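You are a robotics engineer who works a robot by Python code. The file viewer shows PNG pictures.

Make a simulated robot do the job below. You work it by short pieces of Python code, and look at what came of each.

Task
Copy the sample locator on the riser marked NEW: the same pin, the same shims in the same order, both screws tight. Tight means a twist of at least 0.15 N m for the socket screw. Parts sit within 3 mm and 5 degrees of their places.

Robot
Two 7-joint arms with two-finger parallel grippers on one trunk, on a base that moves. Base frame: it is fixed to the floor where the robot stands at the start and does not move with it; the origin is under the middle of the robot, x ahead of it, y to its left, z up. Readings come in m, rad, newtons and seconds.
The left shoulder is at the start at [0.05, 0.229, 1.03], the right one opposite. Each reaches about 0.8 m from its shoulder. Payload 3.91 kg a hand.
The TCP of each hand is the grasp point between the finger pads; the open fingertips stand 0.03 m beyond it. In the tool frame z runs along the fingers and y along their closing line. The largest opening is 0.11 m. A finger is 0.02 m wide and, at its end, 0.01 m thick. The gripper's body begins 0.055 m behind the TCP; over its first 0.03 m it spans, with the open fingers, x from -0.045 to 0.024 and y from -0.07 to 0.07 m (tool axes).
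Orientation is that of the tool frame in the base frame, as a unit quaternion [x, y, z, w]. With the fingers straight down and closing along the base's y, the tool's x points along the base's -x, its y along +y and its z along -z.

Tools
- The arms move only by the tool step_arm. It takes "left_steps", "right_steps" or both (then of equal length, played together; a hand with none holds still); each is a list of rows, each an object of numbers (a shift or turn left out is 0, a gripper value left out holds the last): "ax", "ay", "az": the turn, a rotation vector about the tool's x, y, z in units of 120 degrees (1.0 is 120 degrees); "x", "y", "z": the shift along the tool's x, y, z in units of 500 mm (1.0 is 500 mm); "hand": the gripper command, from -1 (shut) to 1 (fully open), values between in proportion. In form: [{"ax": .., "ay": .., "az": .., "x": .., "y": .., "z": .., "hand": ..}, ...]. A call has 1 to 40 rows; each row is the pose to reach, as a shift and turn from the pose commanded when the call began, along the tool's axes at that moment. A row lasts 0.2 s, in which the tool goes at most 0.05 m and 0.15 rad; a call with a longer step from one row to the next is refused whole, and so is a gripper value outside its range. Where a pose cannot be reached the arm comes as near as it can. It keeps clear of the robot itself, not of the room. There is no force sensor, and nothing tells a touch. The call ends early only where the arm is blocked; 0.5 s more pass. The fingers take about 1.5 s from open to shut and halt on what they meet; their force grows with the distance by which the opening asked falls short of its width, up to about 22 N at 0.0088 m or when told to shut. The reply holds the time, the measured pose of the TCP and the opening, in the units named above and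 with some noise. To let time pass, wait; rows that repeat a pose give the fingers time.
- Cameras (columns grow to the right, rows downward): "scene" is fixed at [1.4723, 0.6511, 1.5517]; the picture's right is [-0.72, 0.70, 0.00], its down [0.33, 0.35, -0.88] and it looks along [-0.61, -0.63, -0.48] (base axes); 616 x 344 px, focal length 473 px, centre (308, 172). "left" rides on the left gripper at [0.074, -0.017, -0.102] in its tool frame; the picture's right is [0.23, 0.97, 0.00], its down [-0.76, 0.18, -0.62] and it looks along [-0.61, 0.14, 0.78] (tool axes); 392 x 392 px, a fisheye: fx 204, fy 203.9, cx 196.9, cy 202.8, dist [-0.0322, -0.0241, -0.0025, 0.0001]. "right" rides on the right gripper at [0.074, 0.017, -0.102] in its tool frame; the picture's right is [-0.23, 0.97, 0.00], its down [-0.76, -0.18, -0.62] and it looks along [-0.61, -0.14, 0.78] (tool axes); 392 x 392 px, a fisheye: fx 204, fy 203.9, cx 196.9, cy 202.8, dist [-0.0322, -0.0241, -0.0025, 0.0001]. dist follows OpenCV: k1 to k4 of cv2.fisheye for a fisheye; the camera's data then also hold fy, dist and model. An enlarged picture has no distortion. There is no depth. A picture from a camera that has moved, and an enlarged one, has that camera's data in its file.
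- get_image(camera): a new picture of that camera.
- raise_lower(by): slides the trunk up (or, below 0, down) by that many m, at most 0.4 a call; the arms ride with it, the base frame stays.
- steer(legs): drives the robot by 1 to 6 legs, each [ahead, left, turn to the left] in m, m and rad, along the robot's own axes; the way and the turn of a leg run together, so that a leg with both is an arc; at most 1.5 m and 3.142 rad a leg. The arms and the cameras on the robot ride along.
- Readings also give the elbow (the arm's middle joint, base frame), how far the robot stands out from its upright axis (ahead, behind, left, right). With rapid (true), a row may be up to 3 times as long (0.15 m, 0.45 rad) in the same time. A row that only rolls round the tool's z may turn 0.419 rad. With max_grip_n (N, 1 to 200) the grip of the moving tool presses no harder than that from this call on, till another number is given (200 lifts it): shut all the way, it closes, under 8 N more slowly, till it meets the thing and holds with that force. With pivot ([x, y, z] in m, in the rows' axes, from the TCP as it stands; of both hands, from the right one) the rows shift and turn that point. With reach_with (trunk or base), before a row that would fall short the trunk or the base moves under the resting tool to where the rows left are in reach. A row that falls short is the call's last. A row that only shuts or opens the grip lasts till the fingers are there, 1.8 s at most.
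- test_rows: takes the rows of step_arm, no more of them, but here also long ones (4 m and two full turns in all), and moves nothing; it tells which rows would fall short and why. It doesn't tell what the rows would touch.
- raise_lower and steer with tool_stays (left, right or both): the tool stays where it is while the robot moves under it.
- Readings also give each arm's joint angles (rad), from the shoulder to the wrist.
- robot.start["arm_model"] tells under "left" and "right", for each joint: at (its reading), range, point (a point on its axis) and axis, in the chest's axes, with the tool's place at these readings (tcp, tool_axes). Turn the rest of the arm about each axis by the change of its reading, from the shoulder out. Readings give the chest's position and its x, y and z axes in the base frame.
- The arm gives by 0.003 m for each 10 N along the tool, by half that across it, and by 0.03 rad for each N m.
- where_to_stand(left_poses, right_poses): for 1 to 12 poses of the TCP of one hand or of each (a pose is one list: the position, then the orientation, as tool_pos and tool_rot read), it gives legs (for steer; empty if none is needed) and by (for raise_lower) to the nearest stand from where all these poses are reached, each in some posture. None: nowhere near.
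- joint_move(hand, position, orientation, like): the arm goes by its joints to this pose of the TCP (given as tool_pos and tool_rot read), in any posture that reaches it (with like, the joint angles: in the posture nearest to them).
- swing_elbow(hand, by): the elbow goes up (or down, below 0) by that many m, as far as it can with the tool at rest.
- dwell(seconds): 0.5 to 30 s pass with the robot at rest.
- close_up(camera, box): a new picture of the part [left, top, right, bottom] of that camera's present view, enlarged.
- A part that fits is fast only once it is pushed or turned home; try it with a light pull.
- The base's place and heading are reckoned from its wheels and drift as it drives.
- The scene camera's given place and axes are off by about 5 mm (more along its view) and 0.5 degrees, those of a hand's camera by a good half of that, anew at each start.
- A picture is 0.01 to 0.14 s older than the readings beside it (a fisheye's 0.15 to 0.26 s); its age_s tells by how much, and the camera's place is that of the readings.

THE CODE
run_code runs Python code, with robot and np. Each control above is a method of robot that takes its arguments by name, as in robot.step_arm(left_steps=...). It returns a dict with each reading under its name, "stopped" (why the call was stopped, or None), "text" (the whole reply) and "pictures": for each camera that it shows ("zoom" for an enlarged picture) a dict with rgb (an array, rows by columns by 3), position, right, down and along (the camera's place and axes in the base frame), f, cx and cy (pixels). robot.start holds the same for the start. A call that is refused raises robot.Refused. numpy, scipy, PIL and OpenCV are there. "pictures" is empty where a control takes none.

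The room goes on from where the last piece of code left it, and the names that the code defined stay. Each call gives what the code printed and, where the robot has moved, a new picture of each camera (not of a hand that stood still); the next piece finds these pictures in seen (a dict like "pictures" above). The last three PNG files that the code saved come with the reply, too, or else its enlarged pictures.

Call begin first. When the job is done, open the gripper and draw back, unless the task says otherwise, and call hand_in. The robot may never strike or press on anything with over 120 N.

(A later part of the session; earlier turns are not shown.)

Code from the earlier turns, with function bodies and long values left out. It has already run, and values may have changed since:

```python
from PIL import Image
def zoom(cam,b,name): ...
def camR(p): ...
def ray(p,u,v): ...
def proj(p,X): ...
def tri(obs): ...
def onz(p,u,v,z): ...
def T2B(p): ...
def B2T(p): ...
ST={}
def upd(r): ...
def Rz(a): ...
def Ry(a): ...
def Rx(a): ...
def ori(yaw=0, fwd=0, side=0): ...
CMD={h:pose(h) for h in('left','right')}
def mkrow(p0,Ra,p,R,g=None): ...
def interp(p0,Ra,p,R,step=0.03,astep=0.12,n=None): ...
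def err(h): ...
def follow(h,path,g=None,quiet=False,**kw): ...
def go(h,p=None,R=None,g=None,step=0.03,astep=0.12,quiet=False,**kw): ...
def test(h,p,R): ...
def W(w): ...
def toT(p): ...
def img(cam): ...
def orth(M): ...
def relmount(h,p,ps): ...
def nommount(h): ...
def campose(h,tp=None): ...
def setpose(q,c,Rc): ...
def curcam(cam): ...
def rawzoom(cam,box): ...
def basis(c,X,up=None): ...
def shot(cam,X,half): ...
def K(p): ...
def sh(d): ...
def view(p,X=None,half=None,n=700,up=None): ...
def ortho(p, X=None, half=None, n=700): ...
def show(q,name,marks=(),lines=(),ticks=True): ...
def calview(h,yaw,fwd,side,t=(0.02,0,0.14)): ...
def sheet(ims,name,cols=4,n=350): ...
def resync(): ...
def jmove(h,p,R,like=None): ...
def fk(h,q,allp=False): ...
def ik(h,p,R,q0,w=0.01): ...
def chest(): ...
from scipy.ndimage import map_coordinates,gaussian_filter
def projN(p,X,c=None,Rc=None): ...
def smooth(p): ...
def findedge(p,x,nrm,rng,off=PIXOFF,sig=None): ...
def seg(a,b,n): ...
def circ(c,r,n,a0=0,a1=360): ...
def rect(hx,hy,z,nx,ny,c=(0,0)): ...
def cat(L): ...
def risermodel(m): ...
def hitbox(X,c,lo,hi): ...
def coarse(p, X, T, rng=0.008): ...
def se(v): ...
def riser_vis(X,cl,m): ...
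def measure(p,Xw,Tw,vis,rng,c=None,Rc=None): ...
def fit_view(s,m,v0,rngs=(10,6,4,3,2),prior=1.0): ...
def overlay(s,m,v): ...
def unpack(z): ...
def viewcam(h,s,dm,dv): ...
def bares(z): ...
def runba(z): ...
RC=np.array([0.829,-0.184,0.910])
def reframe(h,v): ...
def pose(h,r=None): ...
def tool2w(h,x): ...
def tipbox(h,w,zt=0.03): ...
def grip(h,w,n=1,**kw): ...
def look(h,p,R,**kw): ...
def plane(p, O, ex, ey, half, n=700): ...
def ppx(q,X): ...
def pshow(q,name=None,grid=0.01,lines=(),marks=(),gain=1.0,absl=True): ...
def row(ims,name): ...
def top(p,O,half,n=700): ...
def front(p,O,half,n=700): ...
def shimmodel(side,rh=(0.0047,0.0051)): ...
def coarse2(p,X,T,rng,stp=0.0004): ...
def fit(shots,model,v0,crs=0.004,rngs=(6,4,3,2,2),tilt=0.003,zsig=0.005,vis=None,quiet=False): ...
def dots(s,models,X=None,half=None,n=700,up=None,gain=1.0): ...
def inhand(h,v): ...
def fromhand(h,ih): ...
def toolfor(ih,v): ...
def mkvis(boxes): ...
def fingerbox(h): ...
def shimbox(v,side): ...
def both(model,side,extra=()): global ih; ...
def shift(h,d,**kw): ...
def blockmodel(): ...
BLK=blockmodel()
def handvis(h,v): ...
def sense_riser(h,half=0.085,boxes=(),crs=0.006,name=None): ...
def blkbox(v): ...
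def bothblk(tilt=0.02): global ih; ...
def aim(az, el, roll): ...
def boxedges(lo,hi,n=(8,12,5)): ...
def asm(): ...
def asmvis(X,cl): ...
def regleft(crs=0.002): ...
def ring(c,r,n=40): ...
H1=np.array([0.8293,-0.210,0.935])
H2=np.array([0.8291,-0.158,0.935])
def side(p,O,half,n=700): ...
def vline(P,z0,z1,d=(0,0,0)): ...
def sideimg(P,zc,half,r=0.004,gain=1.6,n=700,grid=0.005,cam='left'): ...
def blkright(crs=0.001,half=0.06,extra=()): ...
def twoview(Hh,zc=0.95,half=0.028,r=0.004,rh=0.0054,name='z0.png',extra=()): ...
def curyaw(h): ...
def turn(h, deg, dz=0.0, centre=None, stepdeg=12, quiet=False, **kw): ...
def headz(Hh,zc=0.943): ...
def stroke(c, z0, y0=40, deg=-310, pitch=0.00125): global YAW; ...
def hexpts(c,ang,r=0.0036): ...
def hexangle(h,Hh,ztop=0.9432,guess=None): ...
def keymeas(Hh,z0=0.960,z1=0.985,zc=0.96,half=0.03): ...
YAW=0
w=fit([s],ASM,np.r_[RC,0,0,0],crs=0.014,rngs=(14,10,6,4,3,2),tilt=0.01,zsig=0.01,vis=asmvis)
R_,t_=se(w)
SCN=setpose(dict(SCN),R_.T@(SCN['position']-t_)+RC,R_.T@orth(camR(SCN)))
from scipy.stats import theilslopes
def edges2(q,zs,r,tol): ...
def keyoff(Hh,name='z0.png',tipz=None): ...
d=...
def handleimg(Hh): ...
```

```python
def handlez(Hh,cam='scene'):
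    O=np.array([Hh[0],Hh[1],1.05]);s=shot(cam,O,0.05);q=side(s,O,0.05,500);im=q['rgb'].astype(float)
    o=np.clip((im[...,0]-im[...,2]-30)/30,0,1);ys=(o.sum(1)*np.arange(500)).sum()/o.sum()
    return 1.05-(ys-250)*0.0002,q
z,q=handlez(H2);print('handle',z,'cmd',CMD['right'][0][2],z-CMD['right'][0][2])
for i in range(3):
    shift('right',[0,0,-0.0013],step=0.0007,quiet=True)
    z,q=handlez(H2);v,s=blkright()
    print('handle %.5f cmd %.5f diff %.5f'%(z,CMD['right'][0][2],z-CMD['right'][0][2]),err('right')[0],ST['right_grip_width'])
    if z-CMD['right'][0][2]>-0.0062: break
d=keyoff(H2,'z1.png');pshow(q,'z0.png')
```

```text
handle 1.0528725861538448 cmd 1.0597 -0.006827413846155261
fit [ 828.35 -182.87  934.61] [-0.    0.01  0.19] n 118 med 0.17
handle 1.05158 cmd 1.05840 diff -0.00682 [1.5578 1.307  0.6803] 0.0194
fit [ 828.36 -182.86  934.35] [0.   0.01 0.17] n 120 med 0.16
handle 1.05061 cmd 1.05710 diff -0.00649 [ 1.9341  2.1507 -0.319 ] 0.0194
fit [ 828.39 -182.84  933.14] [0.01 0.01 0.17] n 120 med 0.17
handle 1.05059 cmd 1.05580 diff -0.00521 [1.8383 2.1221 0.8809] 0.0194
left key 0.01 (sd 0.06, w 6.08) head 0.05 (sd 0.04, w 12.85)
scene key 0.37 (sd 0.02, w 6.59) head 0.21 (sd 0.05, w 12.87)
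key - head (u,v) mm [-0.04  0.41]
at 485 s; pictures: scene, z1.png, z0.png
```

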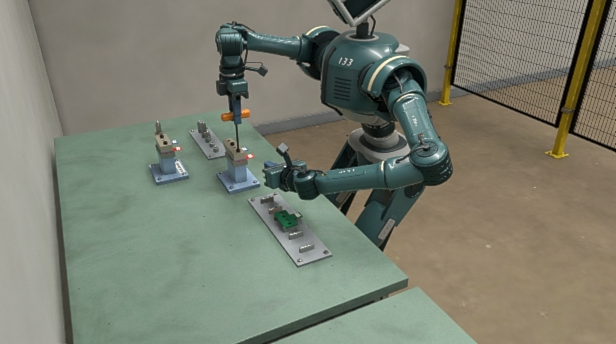

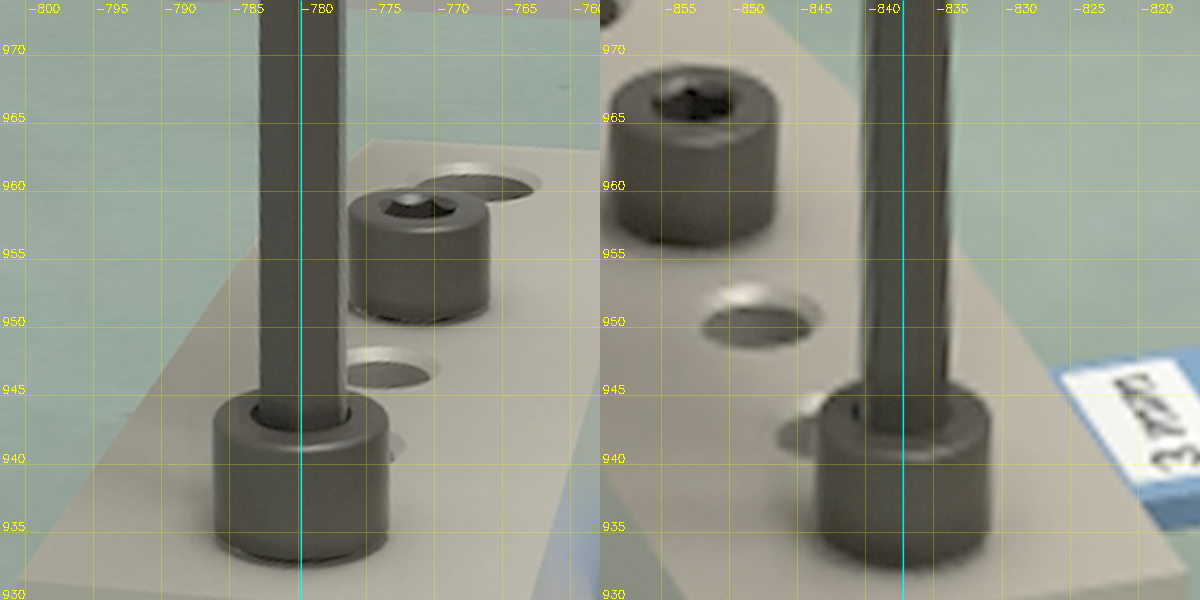

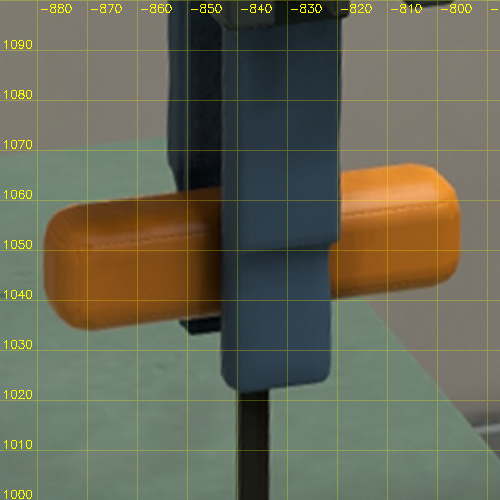

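```python
def handleang():
    p,R=CMD['right'];O=p+R@[0.012,0,0.004];s=shot('right',O,0.04)
    q=plane(s,O,R[:,1],R[:,0],0.04,400);im=q['rgb'].astype(float);o=np.clip((im[...,0]-im[...,2]-20)/25,0,1)
    xs=np.arange(0.016,0.031,0.001);ys=[]
    for x in xs:
        rw=o[int(200-(x-0.012)/0.0002)];ys.append(((rw*np.arange(400)).sum()/rw.sum()-200)*0.0002)
    return np.mean(ys)*1000,np.degrees(np.polyfit(xs,ys,1)[0]),q
def status(tag):
    y,a,q=handleang();e=err('right')
    print(tag,'yaw',YAW,'w',ST['right_grip_width'],'handle y %.2f ang %.2f'%(y,a),'err',e[0].round(1),e[1].round(2),'j7',ST['right_joint angles'][6]);return y,a,q
CEN=CMD['right'][0][:2]+np.array([-0.00055,0.00035])
y0,a0,q=status('start');ims=[q['rgb']];hs=[headz(H2)]
for i in range(12):
    turn('right',-15 if i<6 else -8,centre=CEN,stepdeg=4,quiet=True);YAW+=-15 if i<6 else -8
    y,a,q=status(i)
    if abs(y-y0)>0.5 or ST['right_grip_width']>0.0200: break
ims.append(q['rgb']);hs.append(headz(H2));row(ims,'z0.png');row(hs,'z1.png')
```

```text
start yaw 0 w 0.0194 handle y -0.14 ang -5.09 err [1.8 2.1 0.9] [ 0.05 -0.16  0.08] j7 -1.848
0 yaw -15 w 0.0194 handle y -4.55 ang -50.73 err [1.6 2.5 0.8] [ 0.04 -0.39  0.19] j7 -1.597
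at 486 s; pictures: scene, right, z0.png, z1.png
```

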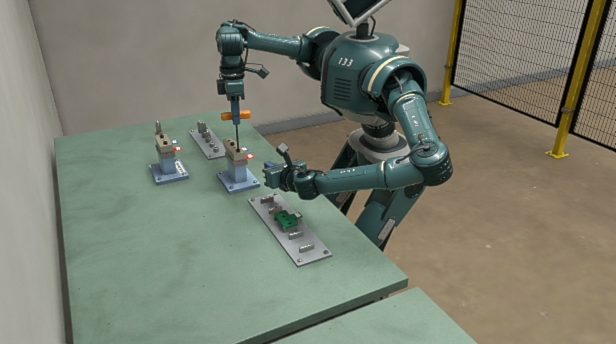

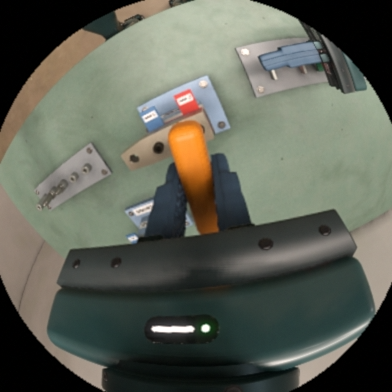

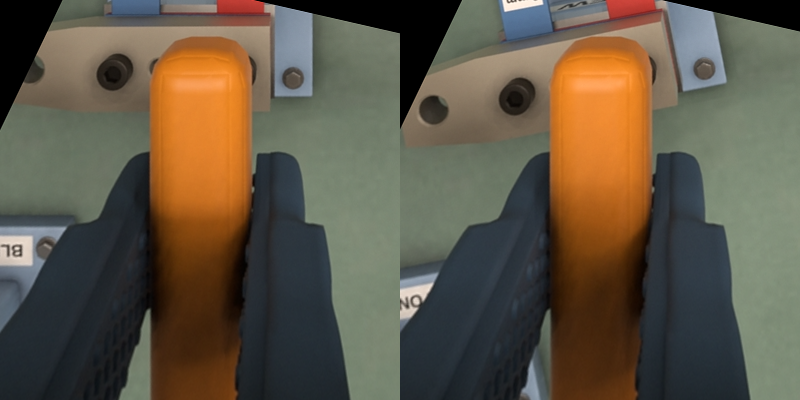

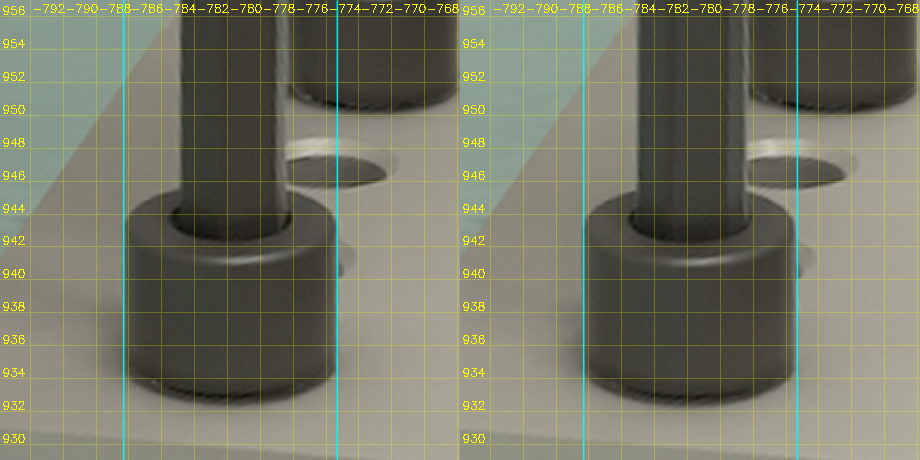

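```python
def handleang():
    p,R=CMD['right'];O=p+R@[0.012,0,0.004];s=shot('right',O,0.04)
    q=plane(s,O,R[:,1],R[:,0],0.04,400);im=q['rgb'].astype(float)+1
    o=np.clip(((im[...,0]-im[...,2])/im[...,0]-0.5)/0.15,0,1)*np.clip((im[...,1]/im[...,0]-0.33)/0.05,0,1);o[:,:120]=0;o[:,280:]=0
    xs=np.arange(0.014,0.035,0.001);ys=[]
    for x in xs:
        rw=o[int(200-(x-0.012)/0.0002)];ys.append(((rw*np.arange(400)).sum()/rw.sum()-200)*0.0002)
    return np.median(ys)*1000,np.degrees(theilslopes(ys,xs)[0]),q
def tighten(Hh,steps,y0,wlim=0.0200,ylim=0.6):
    global YAW
    for dg in steps:
        turn('right',-dg,centre=CEN,stepdeg=4,quiet=True);YAW-=dg
        y,a,q=status('')
        if abs(y-y0)>ylim or ST['right_grip_width']>wlim: break
    return q
y0,a0,q0=status('start')
q=tighten(H2,[15]*5+[8]*12,y0)
row([q0['rgb'],q['rgb']],'z0.png');row([hs[0],headz(H2)],'z1.png')
```

```text
start yaw -15 w 0.0194 handle y -0.02 ang -0.27 err [1.6 2.5 0.8] [ 0.04 -0.39  0.19] j7 -1.597
 yaw -30 w 0.0194 handle y -0.06 ang -0.38 err [1.7 2.1 0.8] [ 0.13 -0.17  0.11] j7 -1.332
 yaw -45 w 0.0194 handle y -0.07 ang -0.18 err [1.5 2.3 1.5] [-0.02 -0.26  0.03] j7 -1.073
 yaw -60 w 0.0194 handle y -0.10 ang 0.17 err [1.6 2.1 1.5] [-0.05 -0.26  0.11] j7 -0.815
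 yaw -75 w 0.0194 handle y -0.12 ang 0.16 err [1.5 2.1 1.4] [ 0.12 -0.35  0.17] j7 -0.555
 yaw -90 w 0.0194 handle y -0.18 ang -0.14 err [1.9 2.1 1.4] [ 0.06 -0.2   0.11] j7 -0.302
 yaw -98 w 0.0194 handle y -0.25 ang -0.17 err [1.8 2.  1.3] [ 0.13 -0.28 -0.12] j7 -0.161
 yaw -106 w 0.0194 handle y -0.25 ang -0.02 err [1.9 2.2 1.3] [ 0.03 -0.04 -0.14] j7 -0.023
 yaw -114 w 0.0194 handle y -0.24 ang -0.22 err [1.8 2.1 1.3] [-0.06 -0.28 -0.19] j7 0.117
 yaw -122 w 0.0194 handle y -0.22 ang -0.24 err [1.7 2.  1.3] [ 0.08 -0.29  0.21] j7 0.248
 yaw -130 w 0.0194 handle y -0.14 ang -0.01 err [1.8 2.  1.2] [ 0.09 -0.14 -0.13] j7 0.389
 yaw -138 w 0.0194 handle y -0.19 ang 0.13 err [1.8 1.9 1.2] [ 0.14 -0.24  0.17] j7 0.52
 yaw -146 w 0.0194 handle y -0.13 ang 0.26 err [1.9 2.  1.2] [-0.02 -0.2  -0.12] j7 0.656
 yaw -154 w 0.0194 handle y -0.16 ang 0.25 err [1.7 1.8 1.1] [ 0.16 -0.36 -0.31] j7 0.796
 yaw -162 w 0.0194 handle y -0.18 ang 0.29 err [2.1 2.  1.1] [ 0.07 -0.15  0.23] j7 0.923
 yaw -170 w 0.0194 handle y -0.16 ang -0.12 err [2.  1.7 1.1] [ 0.2  -0.24 -0.03] j7 1.061
 yaw -178 w 0.0194 handle y -0.11 ang -0.24 err [2.  1.7 1.1] [ 0.16 -0.14  0.26] j7 1.19
 yaw -186 w 0.0194 handle y -0.09 ang -0.55 err [3.8 1.4 1.2] [-0.22  0.16  0.14] j7 1.326
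at 500 s; pictures: scene, right, z0.png, z1.png
```

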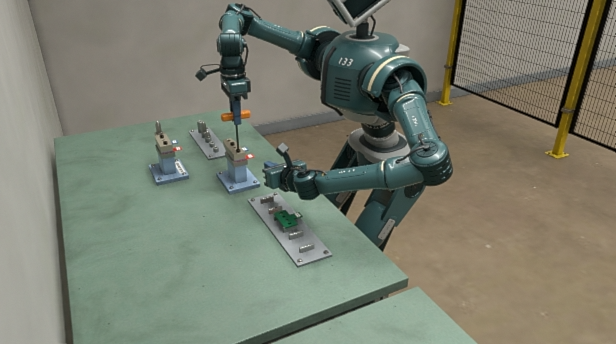

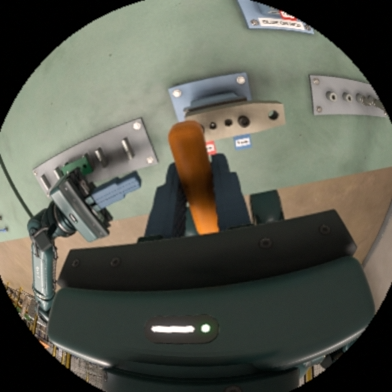

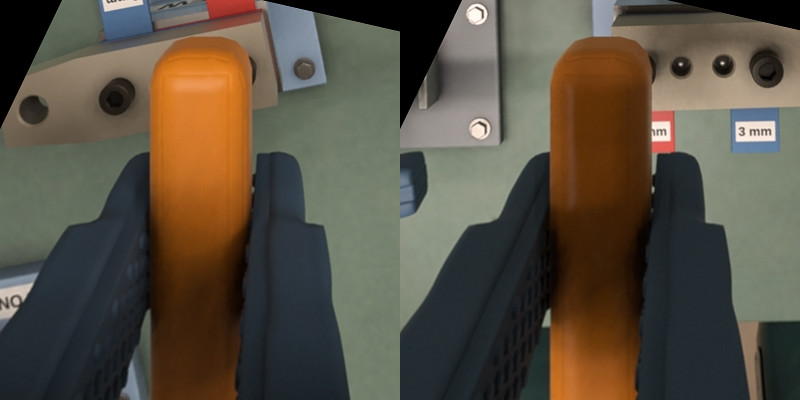

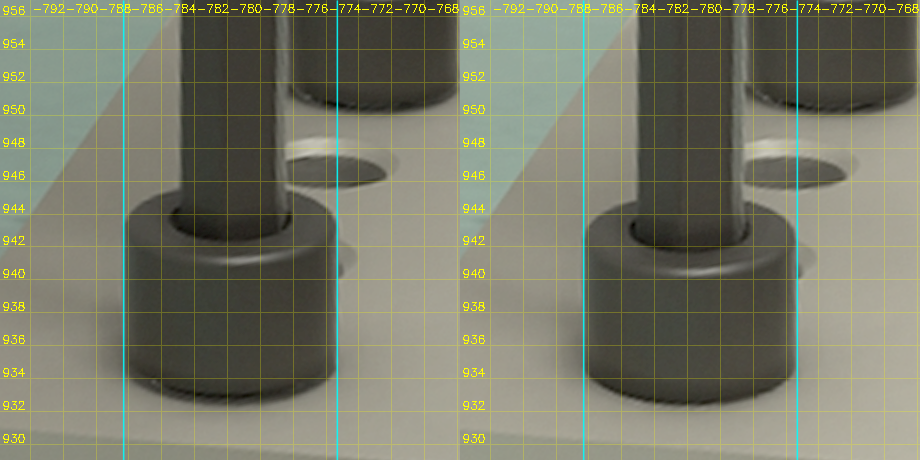

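```python
q=tighten(H2,[6]*15,-0.1)
row([q0['rgb'],q['rgb']],'z0.png');row([hs[0],headz(H2)],'z1.png')
```

```text
yaw -192 w 0.0194 handle y -0.14 ang -0.60 err [3.6 1.2 1.1] [-0.08 -0.05 -0.22] j7 1.435
 yaw -198 w 0.0194 handle y -0.10 ang -0.63 err [3.4 1.  1.1] [-0.2  -0.15 -0.29] j7 1.527
 yaw -204 w 0.0194 handle y -0.05 ang -0.75 err [3.7 1.3 1.1] [-0.2  -0.03 -0.23] j7 1.625
 yaw -210 w 0.0194 handle y -0.01 ang -0.83 err [3.1 1.5 1.1] [-0.34 -0.23 -0.04] j7 1.726
 yaw -216 w 0.0194 handle y -0.06 ang -0.81 err [3.1 1.3 1.1] [-0.23 -0.23  0.16] j7 1.822
 yaw -222 w 0.0194 handle y -0.11 ang -0.68 err [3.3 0.9 1.1] [-0.02 -0.27  0.32] j7 1.918
 yaw -228 w 0.0194 handle y -0.12 ang -0.72 err [3.5 0.8 1.1] [ 0.   -0.15  0.36] j7 2.016
 yaw -234 w 0.0194 handle y -0.12 ang -0.76 err [3.3 1.2 1.1] [-0.15 -0.22  0.32] j7 2.115
 yaw -240 w 0.0194 handle y -0.11 ang -0.68 err [3.2 1.1 1.1] [-0.2  -0.32  0.27] j7 2.215
 yaw -246 w 0.0194 handle y -0.12 ang -0.77 err [3.2 1.2 1. ] [-0.27 -0.16  0.33] j7 2.313
 yaw -252 w 0.0194 handle y -0.13 ang -0.85 err [3.3 1.5 1. ] [-0.33 -0.24  0.57] j7 2.409
 yaw -258 w 0.0194 handle y -0.08 ang -0.77 err [3.3 1.3 1. ] [-0.13 -0.08  0.33] j7 2.508
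 yaw -264 w 0.0194 handle y -0.09 ang -0.83 err [3. 1. 1.] [-0.1  -0.23  0.24] j7 2.611
 yaw -270 w 0.0194 handle y -0.14 ang -0.75 err [3.4 1.5 1. ] [-0.29 -0.09  0.37] j7 2.704
 yaw -276 w 0.0194 handle y -0.17 ang -0.82 err [3.2 1.5 1. ] [-0.13 -0.06  0.45] j7 2.801
at 510 s; pictures: scene, right, z0.png, z1.png
```

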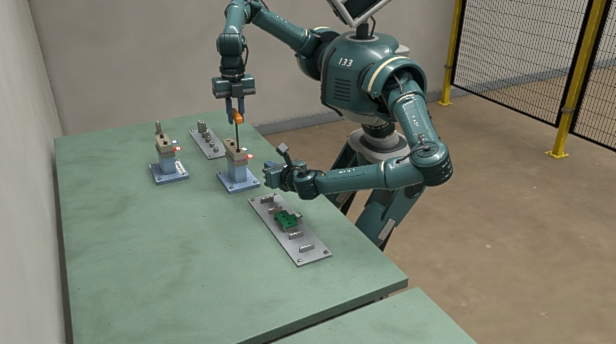

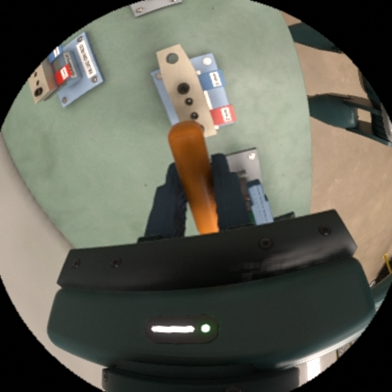

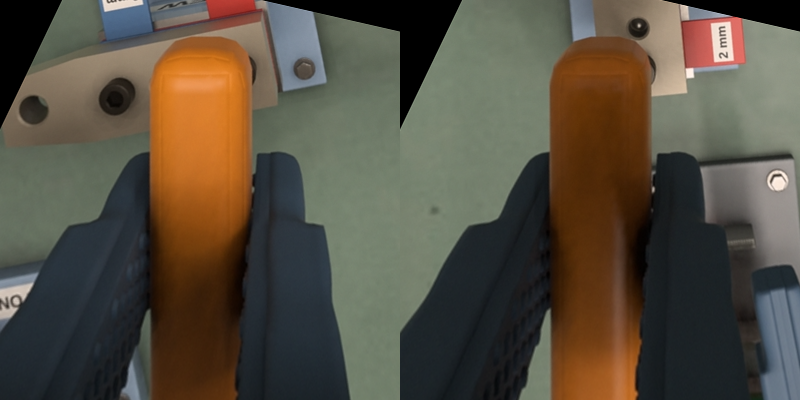

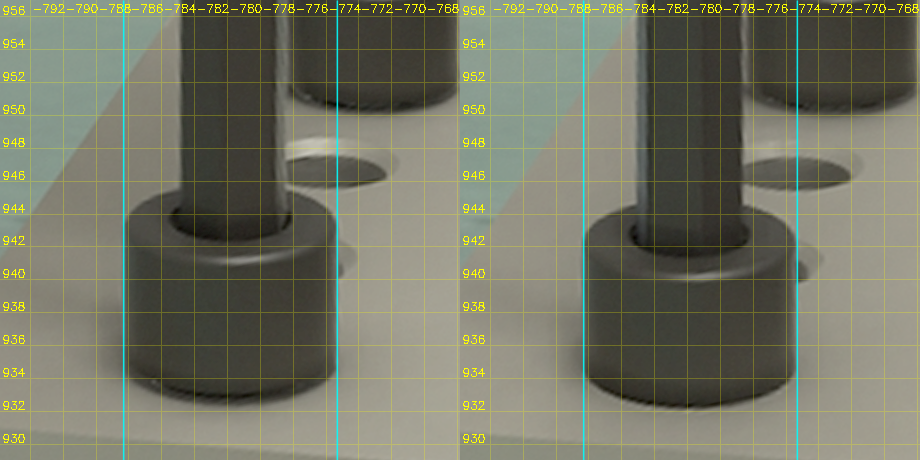

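```python
turn('right',4,centre=CEN,stepdeg=2,quiet=True);YAW+=4;status('eased')
shift('right',[0,0,0.016],step=0.002)
print(ST['right_grip_width'])
turn('right',0-YAW,stepdeg=15,quiet=True);YAW=0
P2=CMD['right'][0].copy()
look('right',[0.88,-0.184,1.085],ori(0),step=0.015)
a2,im2=hexangle('right',H2+[0,0.001,0],0.9425);a1,im1=hexangle('right',H1+[0,0.001,0],0.9432)
Image.fromarray(np.vstack([im2,im1])).save('z0.png')
v,s=blkright();Image.fromarray(dots(s,[(BLK,v)])).save('z1.png')
row([headz(H2),headz(H1)],'z2.png')
```

```text
eased yaw -272 w 0.0194 handle y -0.18 ang -0.81 err [3.1 1.2 1. ] [-0.11 -0.22 -0.34] j7 2.745
right at [ 0.8284 -0.1566  1.0718] err mm [ 2.4  2.7 -0.2] deg [ 0.14 -0.27 -0.18] w 0.0194 j [2.19, 0.133, -1.96, 1.44, -0.918, 1.407, 2.733]
0.0194
right at [ 0.88  -0.184  1.085] err mm [2.  2.6 0.1] deg [-0.1   0.05 -0.05] w 0.0194 j [1.827, 0.176, -1.461, 1.229, -1.381, 1.799, -2.056]
centre [ 827.54 -158.73  942.52] hex 18.0 0.003999999999999998
centre [ 827.51 -210.62  943.21] hex 7.0 0.003999999999999998
fit [ 827.4  -184.47  934.46] [-0.   -0.01  0.67] n 159 med 0.22
at 519 s; pictures: scene, right, z0.png, z1.png, z2.png
```

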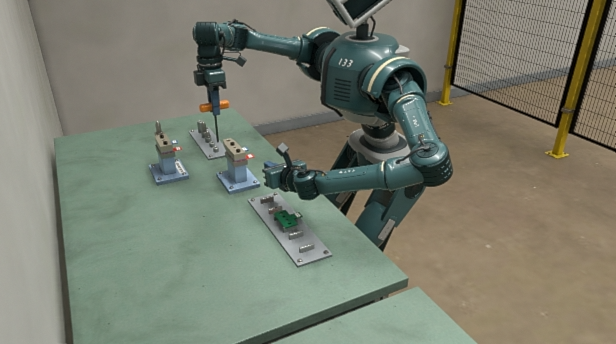

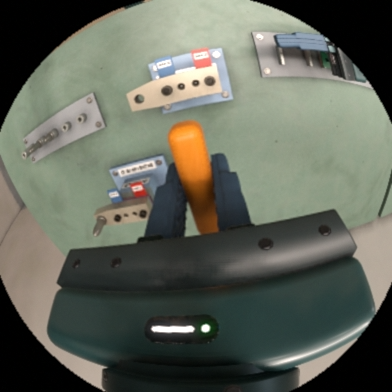

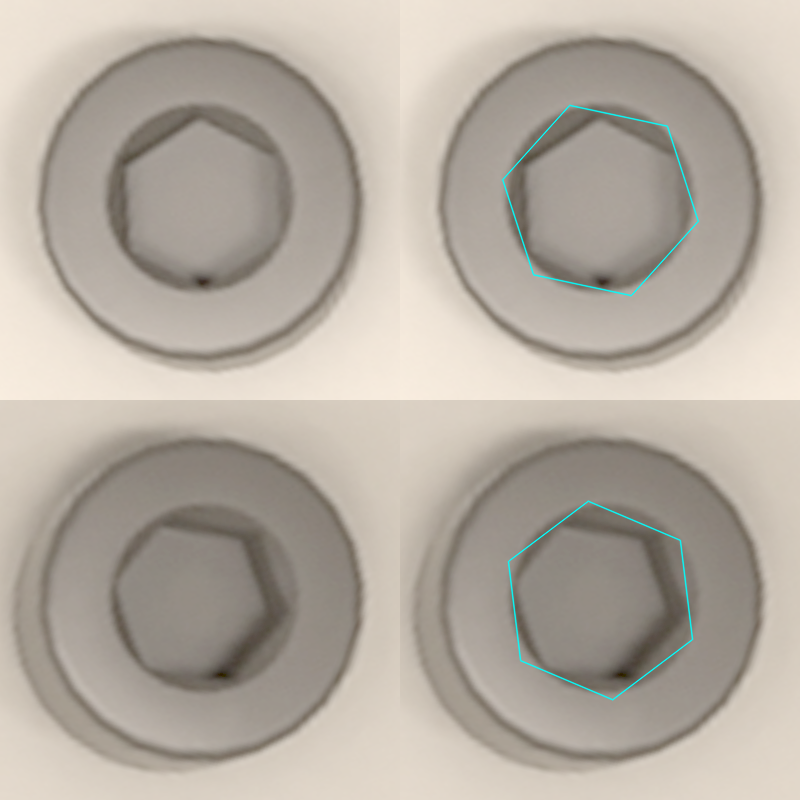

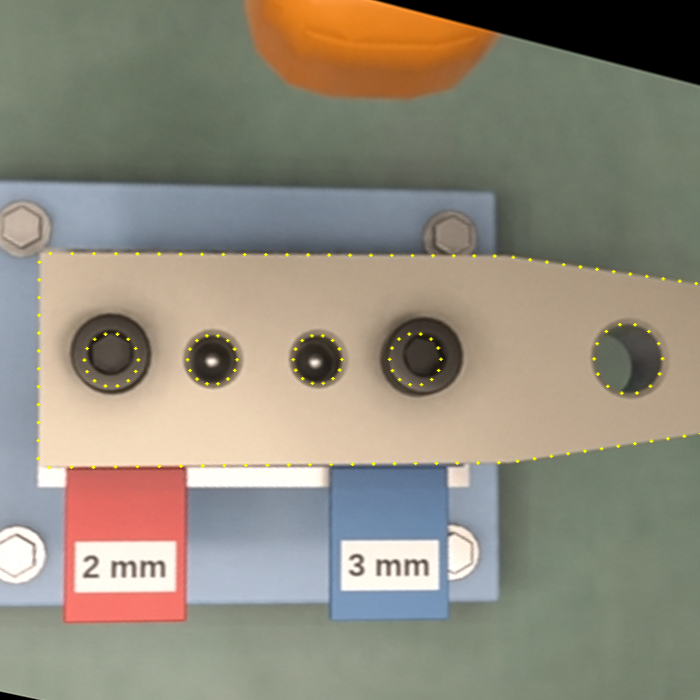

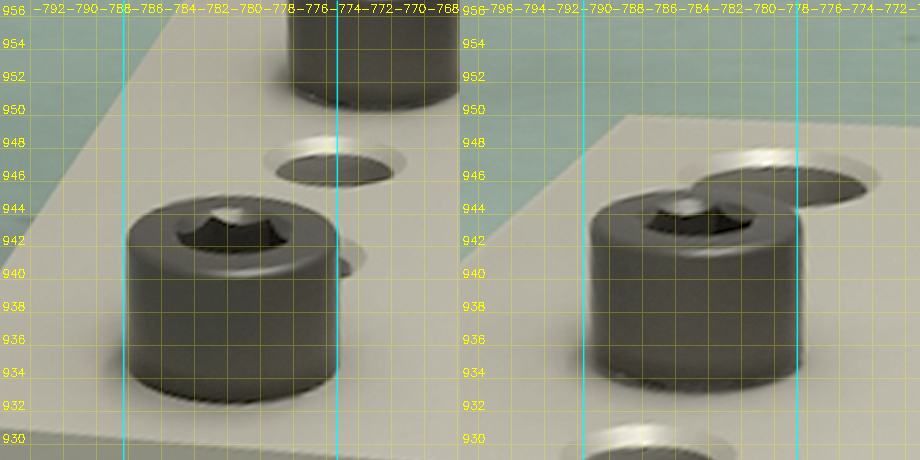

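```python
def align(Hh,z,tol=0.0003,it=5):
    for i in range(it):
        d=keyoff(Hh)
        if np.abs(d).max()<tol: return True
        if np.abs(d).max()>0.003: return False
        p=CMD['right'][0].copy();p[:2]-=0.8*d
        go('right',[p[0],p[1],z+0.003],step=0.003,quiet=True);go('right',[p[0],p[1],z],step=0.001,quiet=True);upd(robot.dwell(seconds=0.5))
    return False
go('right',[0.8286,-0.2095,1.085],ori(0),step=0.015)
turn('right',49,stepdeg=12);YAW=49
look('right',[0.8286,-0.2095,1.0645],ori(49),step=0.004)
print(align(H1,1.0645))
```

```text
right at [ 0.8286 -0.2095  1.085 ] err mm [ 0.9  2.7 -0.2] deg [ 0.03 -0.04 -0.05] w 0.0194 j [1.838, 0.335, -1.445, 1.541, -1.321, 1.787, -1.894]
right at [ 0.8286 -0.2095  1.085 ] err mm [0.9 2.5 0.1] deg [ 0.03 -0.04  0.04] w 0.0194 j [1.826, 0.335, -1.431, 1.541, -1.33, 1.794, -2.751]
right at [ 0.8286 -0.2095  1.0645] err mm [1.1 2.8 0.7] deg [ 0.22  0.08 -0.21] w 0.0194 j [1.791, 0.344, -1.449, 1.571, -1.36, 1.763, -2.74]
left key 0.06 (sd 0.03, w 6.57) head 0.37 (sd 0.02, w 12.85)
scene key 0.39 (sd 0.05, w 6.00) head 0.45 (sd 0.01, w 12.81)
key - head (u,v) mm [0.23 0.52]
left key 0.59 (sd 0.03, w 6.59) head 0.34 (sd 0.02, w 12.84)
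scene key 1.11 (sd 0.04, w 6.00) head 0.45 (sd 0.01, w 12.79)
key - head (u,v) mm [-0.4   0.92]
left key 0.28 (sd 0.02, w 6.53) head 0.35 (sd 0.02, w 12.85)
scene key 0.19 (sd 0.05, w 5.98) head 0.45 (sd 0.01, w 12.82)
key - head (u,v) mm [ 0.14 -0.42]
left key 0.10 (sd 0.03, w 6.55) head 0.35 (sd 0.02, w 12.85)
scene key -0.03 (sd 0.05, w 5.99) head 0.45 (sd 0.01, w 12.81)
key - head (u,v) mm [ 0.34 -0.51]
left key 0.14 (sd 0.03, w 6.57) head 0.35 (sd 0.02, w 12.85)
scene key 0.55 (sd 0.05, w 6.01) head 0.45 (sd 0.01, w 12.80)
key - head (u,v) mm [0.11 0.68]
False
at 534 s; pictures: scene, right, z0.png
```

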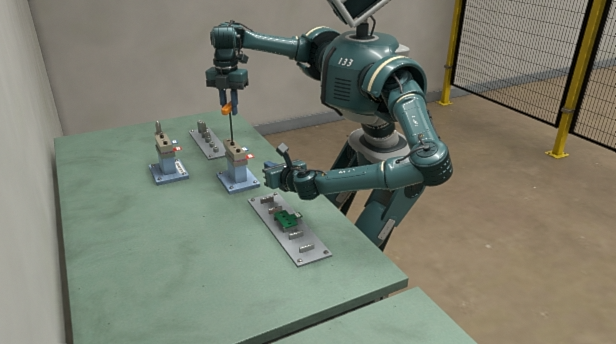

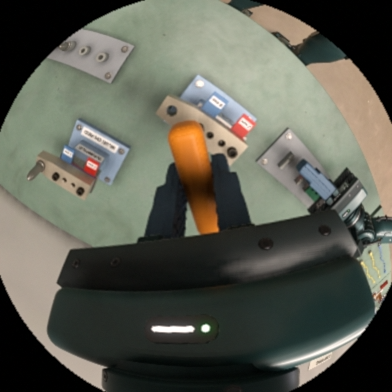

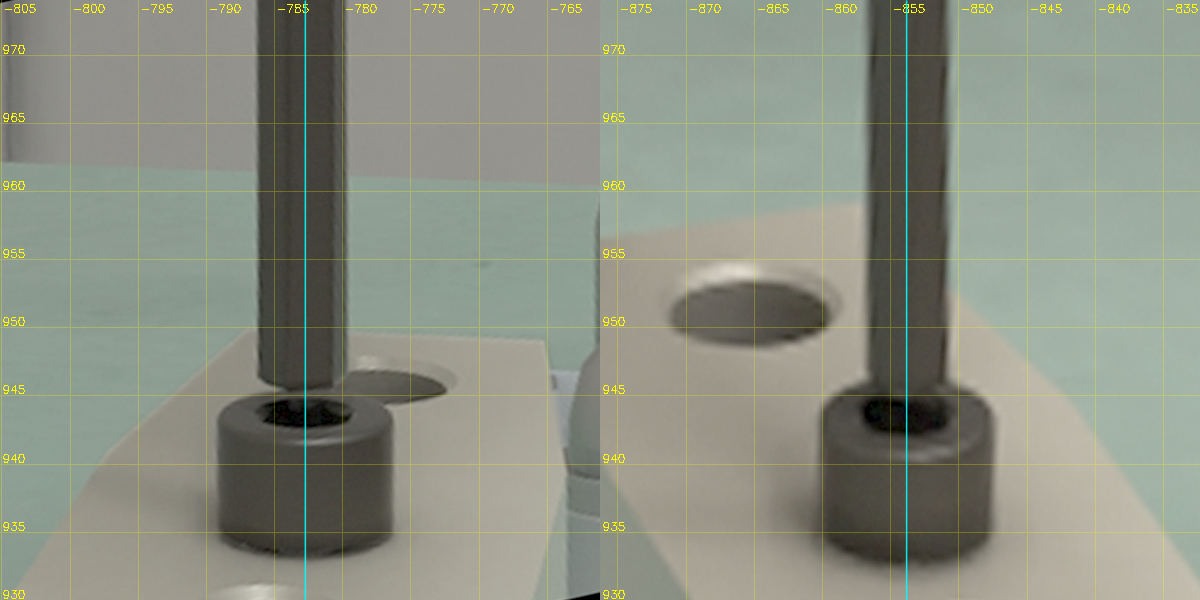

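```python
d=keyoff(H1)
z,q=handlez(H1);D0=z-CMD['right'][0][2];print('free',D0)
def feed(Hh,D0,steps=(-0.0025,-0.002,-0.002,-0.0015),lim=0.0012):
    for dz in steps:
        shift('right',[0,0,dz],step=0.0007,quiet=True)
        z,q=handlez(Hh);lag=z-CMD['right'][0][2]-D0
        print('cmd %.4f held up by %.2f mm'%(CMD['right'][0][2],lag*1000))
        if lag>lim: break
    return lag
feed(H1,D0);d=keyoff(H1,'z1.png')
```

```text
left key 0.78 (sd 0.02, w 6.56) head 0.37 (sd 0.01, w 12.84)
scene key 0.98 (sd 0.04, w 5.99) head 0.45 (sd 0.01, w 12.80)
key - head (u,v) mm [-0.47  0.26]
free -0.013615754522632528
cmd 1.0620 held up by 0.19 mm
cmd 1.0600 held up by -0.28 mm
cmd 1.0580 held up by 0.47 mm
cmd 1.0565 held up by 0.51 mm
left key 0.24 (sd 0.03, w 6.54) head 0.24 (sd 0.01, w 12.83)
scene key 0.61 (sd 0.05, w 6.01) head 0.45 (sd 0.01, w 12.81)
key - head (u,v) mm [-0.05  0.35]
at 540 s; pictures: scene, right, z0.png, z1.png
```

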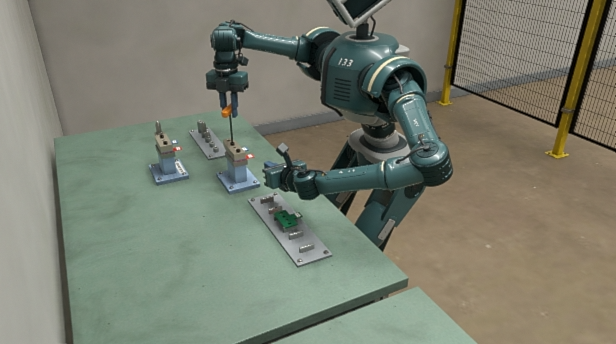

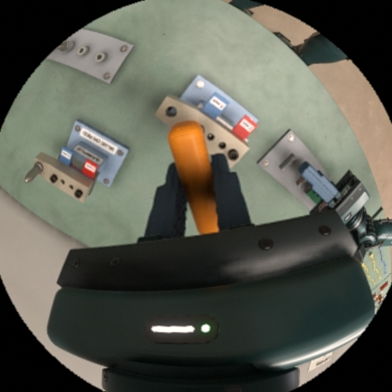

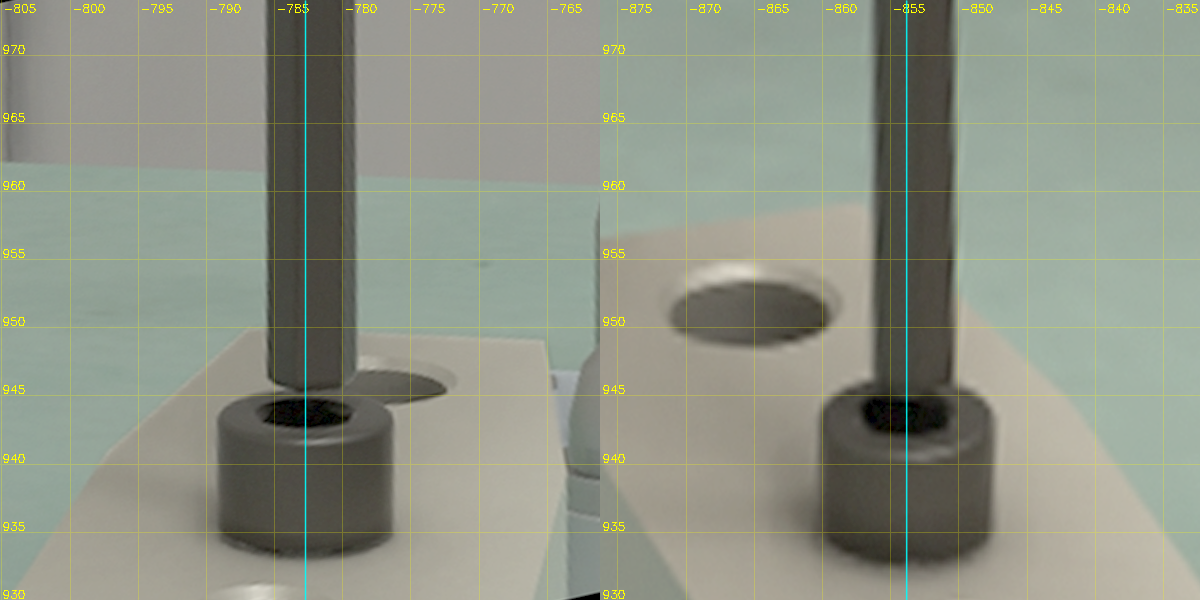

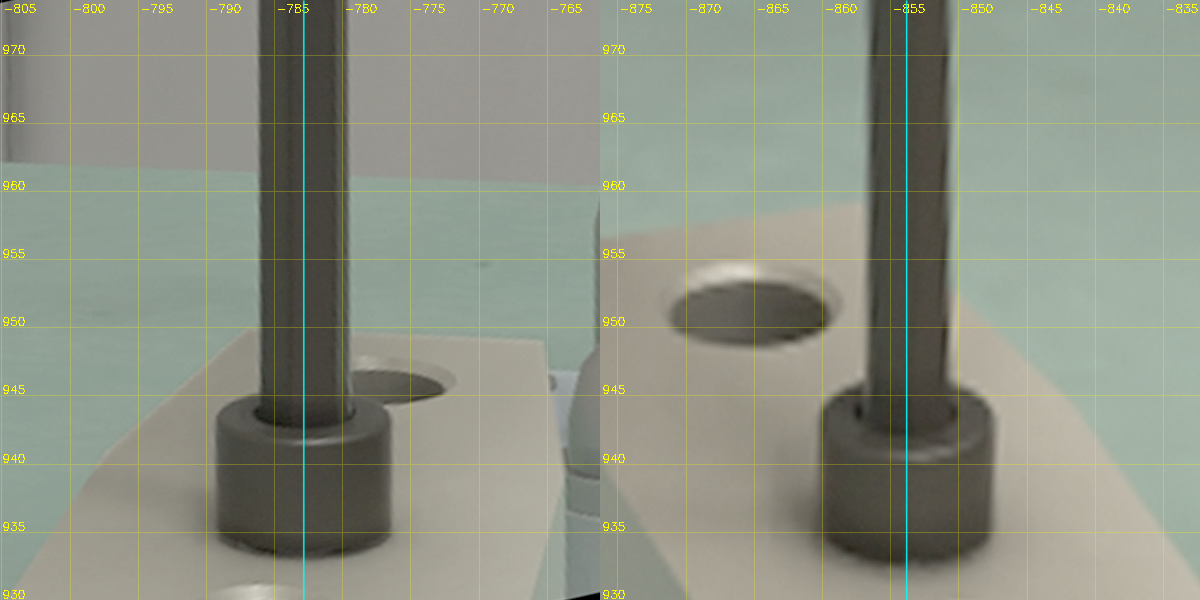

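```python
CEN=CMD['right'][0][:2]+(CMD['right'][1]@[0.00055,0.00035,0])[:2]
shift('right',[0,0,-0.001],quiet=True)
h0=headz(H1);y0,a0,q0=status('start')
q=tighten(H1,[15]*8+[10]*6+[7]*20,y0)
row([q0['rgb'],q['rgb']],'z0.png');row([h0,headz(H1)],'z1.png')
```

```text
start yaw 49 w 0.0194 handle y 0.01 ang -0.62 err [2.5 3.2 1.9] [ 0.03 -0.04 -0.07] j7 -2.74
 yaw 34 w 0.0194 handle y 0.02 ang -0.68 err [2.6 3.5 1.8] [-0.12  0.01 -0.24] j7 -2.477
 yaw 19 w 0.0194 handle y -0.01 ang -0.64 err [2.3 3.7 1.9] [ 0.03 -0.4   0.03] j7 -2.218
 yaw 4 w 0.0194 handle y -0.05 ang -0.38 err [2.8 3.8 1.8] [ 0.05 -0.16 -0.  ] j7 -1.96
 yaw -11 w 0.0194 handle y -0.07 ang -0.44 err [2.7 3.5 1.8] [ 0.16 -0.38  0.08] j7 -1.702
 yaw -26 w 0.0194 handle y -0.11 ang -0.56 err [2.5 3.7 1.7] [-0.01 -0.5   0.17] j7 -1.443
 yaw -41 w 0.0194 handle y -0.14 ang -0.33 err [3.  4.2 1.7] [-0.24 -0.22 -0.17] j7 -1.182
 yaw -56 w 0.0194 handle y -0.17 ang -0.24 err [2.2 3.1 1. ] [ 0.13 -0.44  0.03] j7 -0.927
 yaw -71 w 0.0194 handle y -0.20 ang -0.15 err [2.2 2.9 0.9] [ 0.13 -0.35 -0.1 ] j7 -0.668
 yaw -81 w 0.0194 handle y -0.26 ang 0.04 err [2.6 3.6 0.9] [-0.13 -0.08  0.09] j7 -0.503
 yaw -91 w 0.0194 handle y -0.30 ang -0.04 err [2.  2.6 1.3] [-0.18 -0.32 -0.19] j7 -0.323
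 yaw -101 w 0.0194 handle y -0.31 ang -0.16 err [2.2 2.8 1.3] [-0.21 -0.14 -0.11] j7 -0.155
 yaw -111 w 0.0194 handle y -0.29 ang -0.32 err [2.4 2.5 1.3] [ 0.03 -0.04  0.09] j7 0.014
 yaw -121 w 0.0194 handle y -0.27 ang -0.21 err [1.9 2.3 1.2] [-0.08 -0.27  0.19] j7 0.183
 yaw -131 w 0.0194 handle y -0.24 ang -0.05 err [1.7 2.5 1.2] [-0.07 -0.52 -0.07] j7 0.356
 yaw -138 w 0.0194 handle y -0.25 ang -0.01 err [2.1 2.6 1.2] [-0.06 -0.35  0.17] j7 0.469
 yaw -145 w 0.0194 handle y -0.22 ang -0.02 err [2.4 3.9 2. ] [-0.33 -0.09  0.16] j7 0.585
 yaw -152 w 0.0194 handle y -0.29 ang -0.58 err [2.4 3.5 2. ] [ 0.01 -0.3   0.22] j7 0.703
 yaw -159 w 0.0194 handle y -0.30 ang -0.91 err [2.3 3.3 1.9] [-0.04 -0.19 -0.02] j7 0.822
 yaw -166 w 0.0194 handle y -0.28 ang -1.09 err [2.4 3.4 1.9] [ 0.03 -0.04 -0.01] j7 0.946
 yaw -173 w 0.0194 handle y -0.29 ang -1.38 err [2.6 3.5 1.9] [-0.08 -0.07 -0.  ] j7 1.059
 yaw -180 w 0.0194 handle y -0.28 ang -0.58 err [2.  3.4 1.9] [-0.03 -0.4  -0.17] j7 1.182
 yaw -187 w 0.0194 handle y -0.26 ang -0.60 err [2.2 3.6 1.9] [-0.3  -0.19  0.31] j7 1.29
 yaw -194 w 0.0194 handle y -0.23 ang -0.77 err [2.4 3.3 1.9] [ 0.03 -0.16  0.14] j7 1.407
 yaw -201 w 0.0194 handle y -0.22 ang -0.65 err [1.8 3.4 1.9] [-0.09 -0.27  0.29] j7 1.525
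 yaw -208 w 0.0194 handle y -0.23 ang -0.90 err [2.3 3.3 1.9] [-0.09 -0.15  0.32] j7 1.639
 yaw -215 w 0.0194 handle y -0.24 ang -1.03 err [1.9 3.3 1.8] [-0.   -0.27  0.08] j7 1.765
 yaw -222 w 0.0194 handle y -0.24 ang -1.00 err [2.2 3.1 1.8] [ 0.12 -0.18  0.22] j7 1.873
 yaw -229 w 0.0194 handle y -0.24 ang -1.50 err [1.8 3.5 1.8] [-0.06 -0.37  0.28] j7 1.991
 yaw -236 w 0.0194 handle y -0.25 ang -0.98 err [2.2 3.4 1.8] [-0.15  0.14  0.29] j7 2.101
 yaw -243 w 0.0194 handle y -0.18 ang -0.94 err [2.  3.  1.8] [ 0.09 -0.19  0.34] j7 2.208
 yaw -250 w 0.0194 handle y -0.23 ang -1.51 err [2.  3.3 1.8] [ 0.03 -0.04  0.76] j7 2.316
 yaw -257 w 0.0194 handle y -0.23 ang -1.16 err [1.8 3.4 1.4] [-0.17  0.07  0.55] j7 2.429
 yaw -264 w 0.0194 handle y -0.20 ang -1.27 err [2.9 1.8 0.4] [ 0.19 -0.01  0.81] j7 2.541
 yaw -271 w 0.0194 handle y -0.34 ang -1.38 err [2.7 2.  0.3] [ 0.03 -0.04  0.47] j7 2.662
at 571 s; pictures: scene, right, z0.png, z1.png
```

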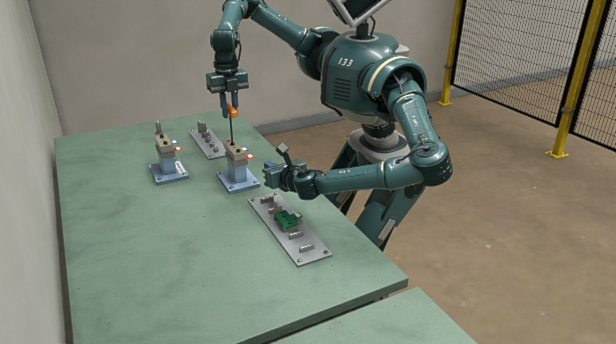

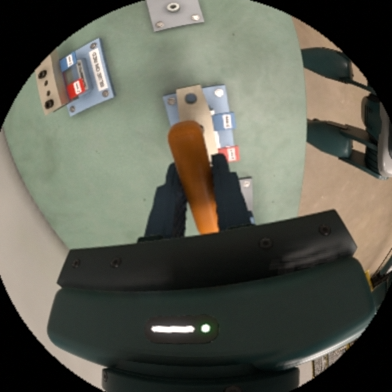

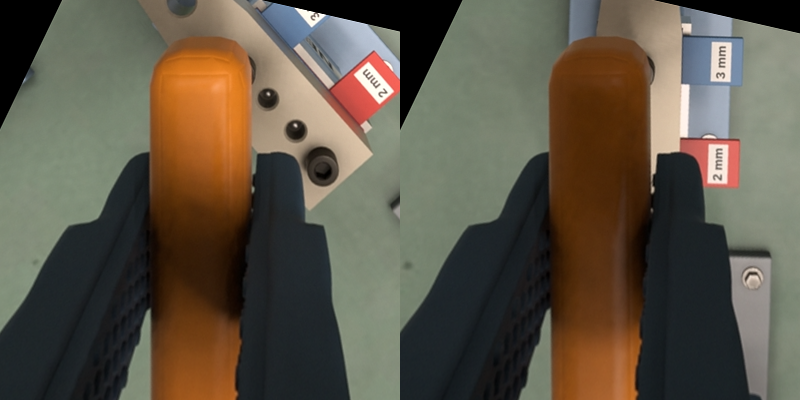

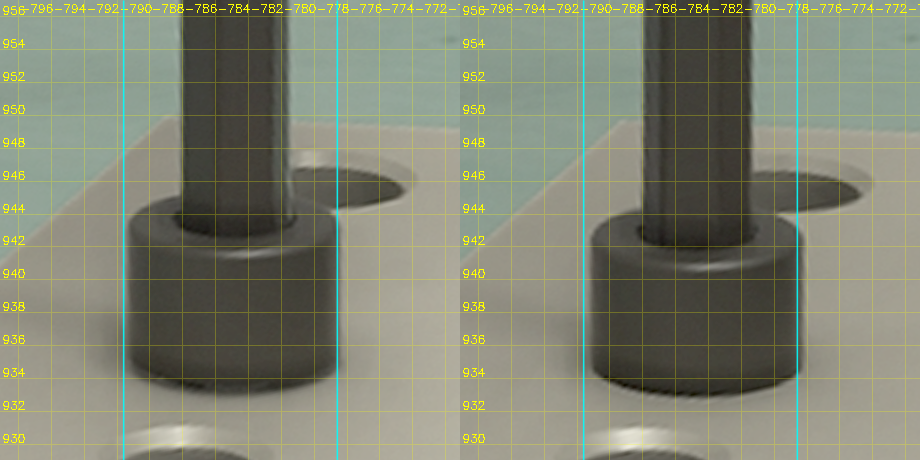

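```python
print('YAW', YAW, curyaw('right'), CMD['right'][0])
upd(robot.dwell(seconds=0.5));status('now')
q=tighten(H1,[4]*3,-0.2)
h1=headz(H1)
for i in range(4):
    turn('right',2,centre=CEN,stepdeg=2,quiet=True);YAW+=2;status('ease')
row([h0,h1,headz(H1)],'z1.png')
```

```text
YAW -271 89.0 [ 0.828  -0.2101  1.0555]
now yaw -271 w 0.0194 handle y -0.37 ang -1.23 err [2.7 2.  0.3] [ 0.03 -0.04  0.38] j7 2.663
 yaw -275 w 0.0194 handle y -0.35 ang -1.27 err [2.8 1.8 0.3] [ 0.12 -0.12  0.94] j7 2.717
 yaw -279 w 0.0194 handle y -0.39 ang -1.42 err [2.7 1.9 0.3] [ 0.03 -0.04  0.72] j7 2.786
 yaw -283 w 0.0194 handle y -0.34 ang -1.22 err [2.6 2.  0.3] [ 0.03 -0.04  0.81] j7 2.848
ease yaw -281 w 0.0194 handle y -0.39 ang -1.33 err [1.8 4.  0.5] [-0.21 -0.14 -0.27] j7 2.836
ease yaw -279 w 0.0194 handle y -0.39 ang -1.30 err [1.6 4.1 0.5] [-0.21 -0.14 -0.36] j7 2.806
ease yaw -277 w 0.0194 handle y -0.36 ang -1.34 err [1.8 3.9 0.5] [-0.13 -0.06 -0.2 ] j7 2.77
ease yaw -275 w 0.0194 handle y -0.34 ang -1.25 err [1.7 3.9 0.5] [-0.19 -0.31 -0.14] j7 2.738
at 575 s; pictures: scene, right, z1.png
```

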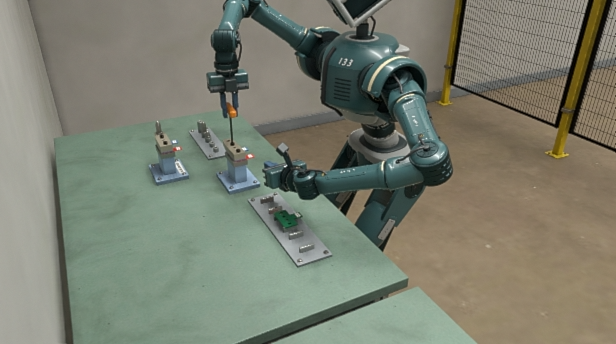

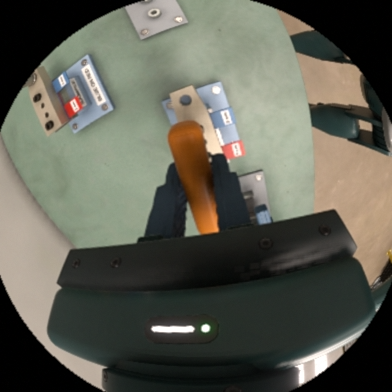

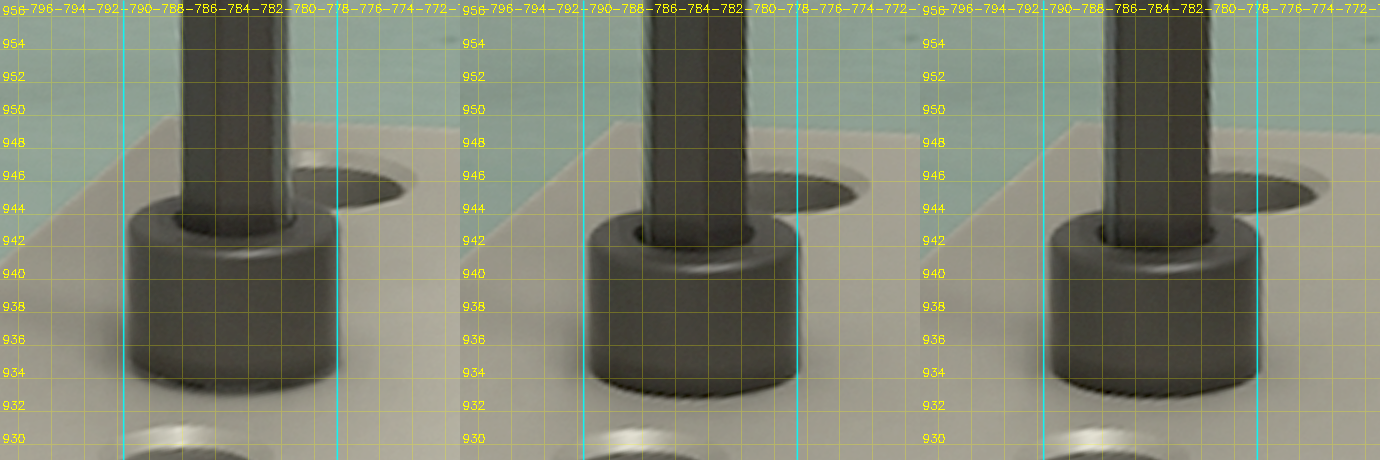

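```python
turn('right',-2,centre=CEN,stepdeg=2,quiet=True);YAW-=2
shift('right',[0,0,0.016],step=0.002)
turn('right',0-YAW,stepdeg=15,quiet=True);YAW=0
def hexangle(h,Hh,ztop=0.9428):
    s=shot(h,[Hh[0],Hh[1],ztop],0.018)
    m=cat([circ((0,0,-0.0002),0.00645,40)]);v=fit([s],m,[Hh[0],Hh[1],ztop,0,0,0],crs=0.0028,rngs=(6,4,3),tilt=1e-4,zsig=1e-4,quiet=True)
    c=v[:3]+[0,0,-0.0005];q=top(s,c,0.008,400);g=gaussian_filter(q['rgb'].astype(float).mean(2),1.5)
    th=np.arange(0,360,2.0);prof=0
    for r in(0.0031,0.0032,0.0033):
        P=np.array([ppx(q,c+r*np.array([np.cos(t),np.sin(t),0])) for t in np.radians(th)]);prof=prof+map_coordinates(g,[P[:,1],P[:,0]],order=1)
    a=np.degrees(np.angle((prof*np.exp(6j*np.radians(th))).sum()))/6%60
    print('centre',(v[:3]*1000).round(2),'hex',round(a,1))
    return a,np.hstack([pshow(q,gain=2.5,grid=0),pshow(q,lines=[hexpts(c,a,0.0035)],gain=2.5,grid=0)])
def readhex():
    ims=[];out=[]
    for Hh in(H2,H1):
        look('right',[Hh[0]+0.0726,Hh[1]-0.014,1.075],ori(0),step=0.015,quiet=True)
        a,im=hexangle('right',Hh+[-0.001,0.0005,0]);ims.append(im);out.append(a)
    Image.fromarray(np.vstack(ims)).save('z0.png');return out
go('right',CMD['right'][0]+[0,0,0.004],quiet=True)
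print(readhex())
row([headz(H2),headz(H1)],'z2.png')
```

```text
right at [ 0.8281 -0.2101  1.0715] err mm [ 0.9  3.3 -0. ] deg [-0.28 -0.23  0.05] w 0.0194 j [2.258, 0.262, -2.047, 1.567, -0.897, 1.365, 2.758]
centre [ 828.71 -159.99  942.82] hex 4.6
centre [ 828.49 -211.54  942.81] hex 58.7
[np.float64(4.585092689091954), np.float64(58.729858733742404)]
at 587 s; pictures: scene, right, z0.png, z2.png
```

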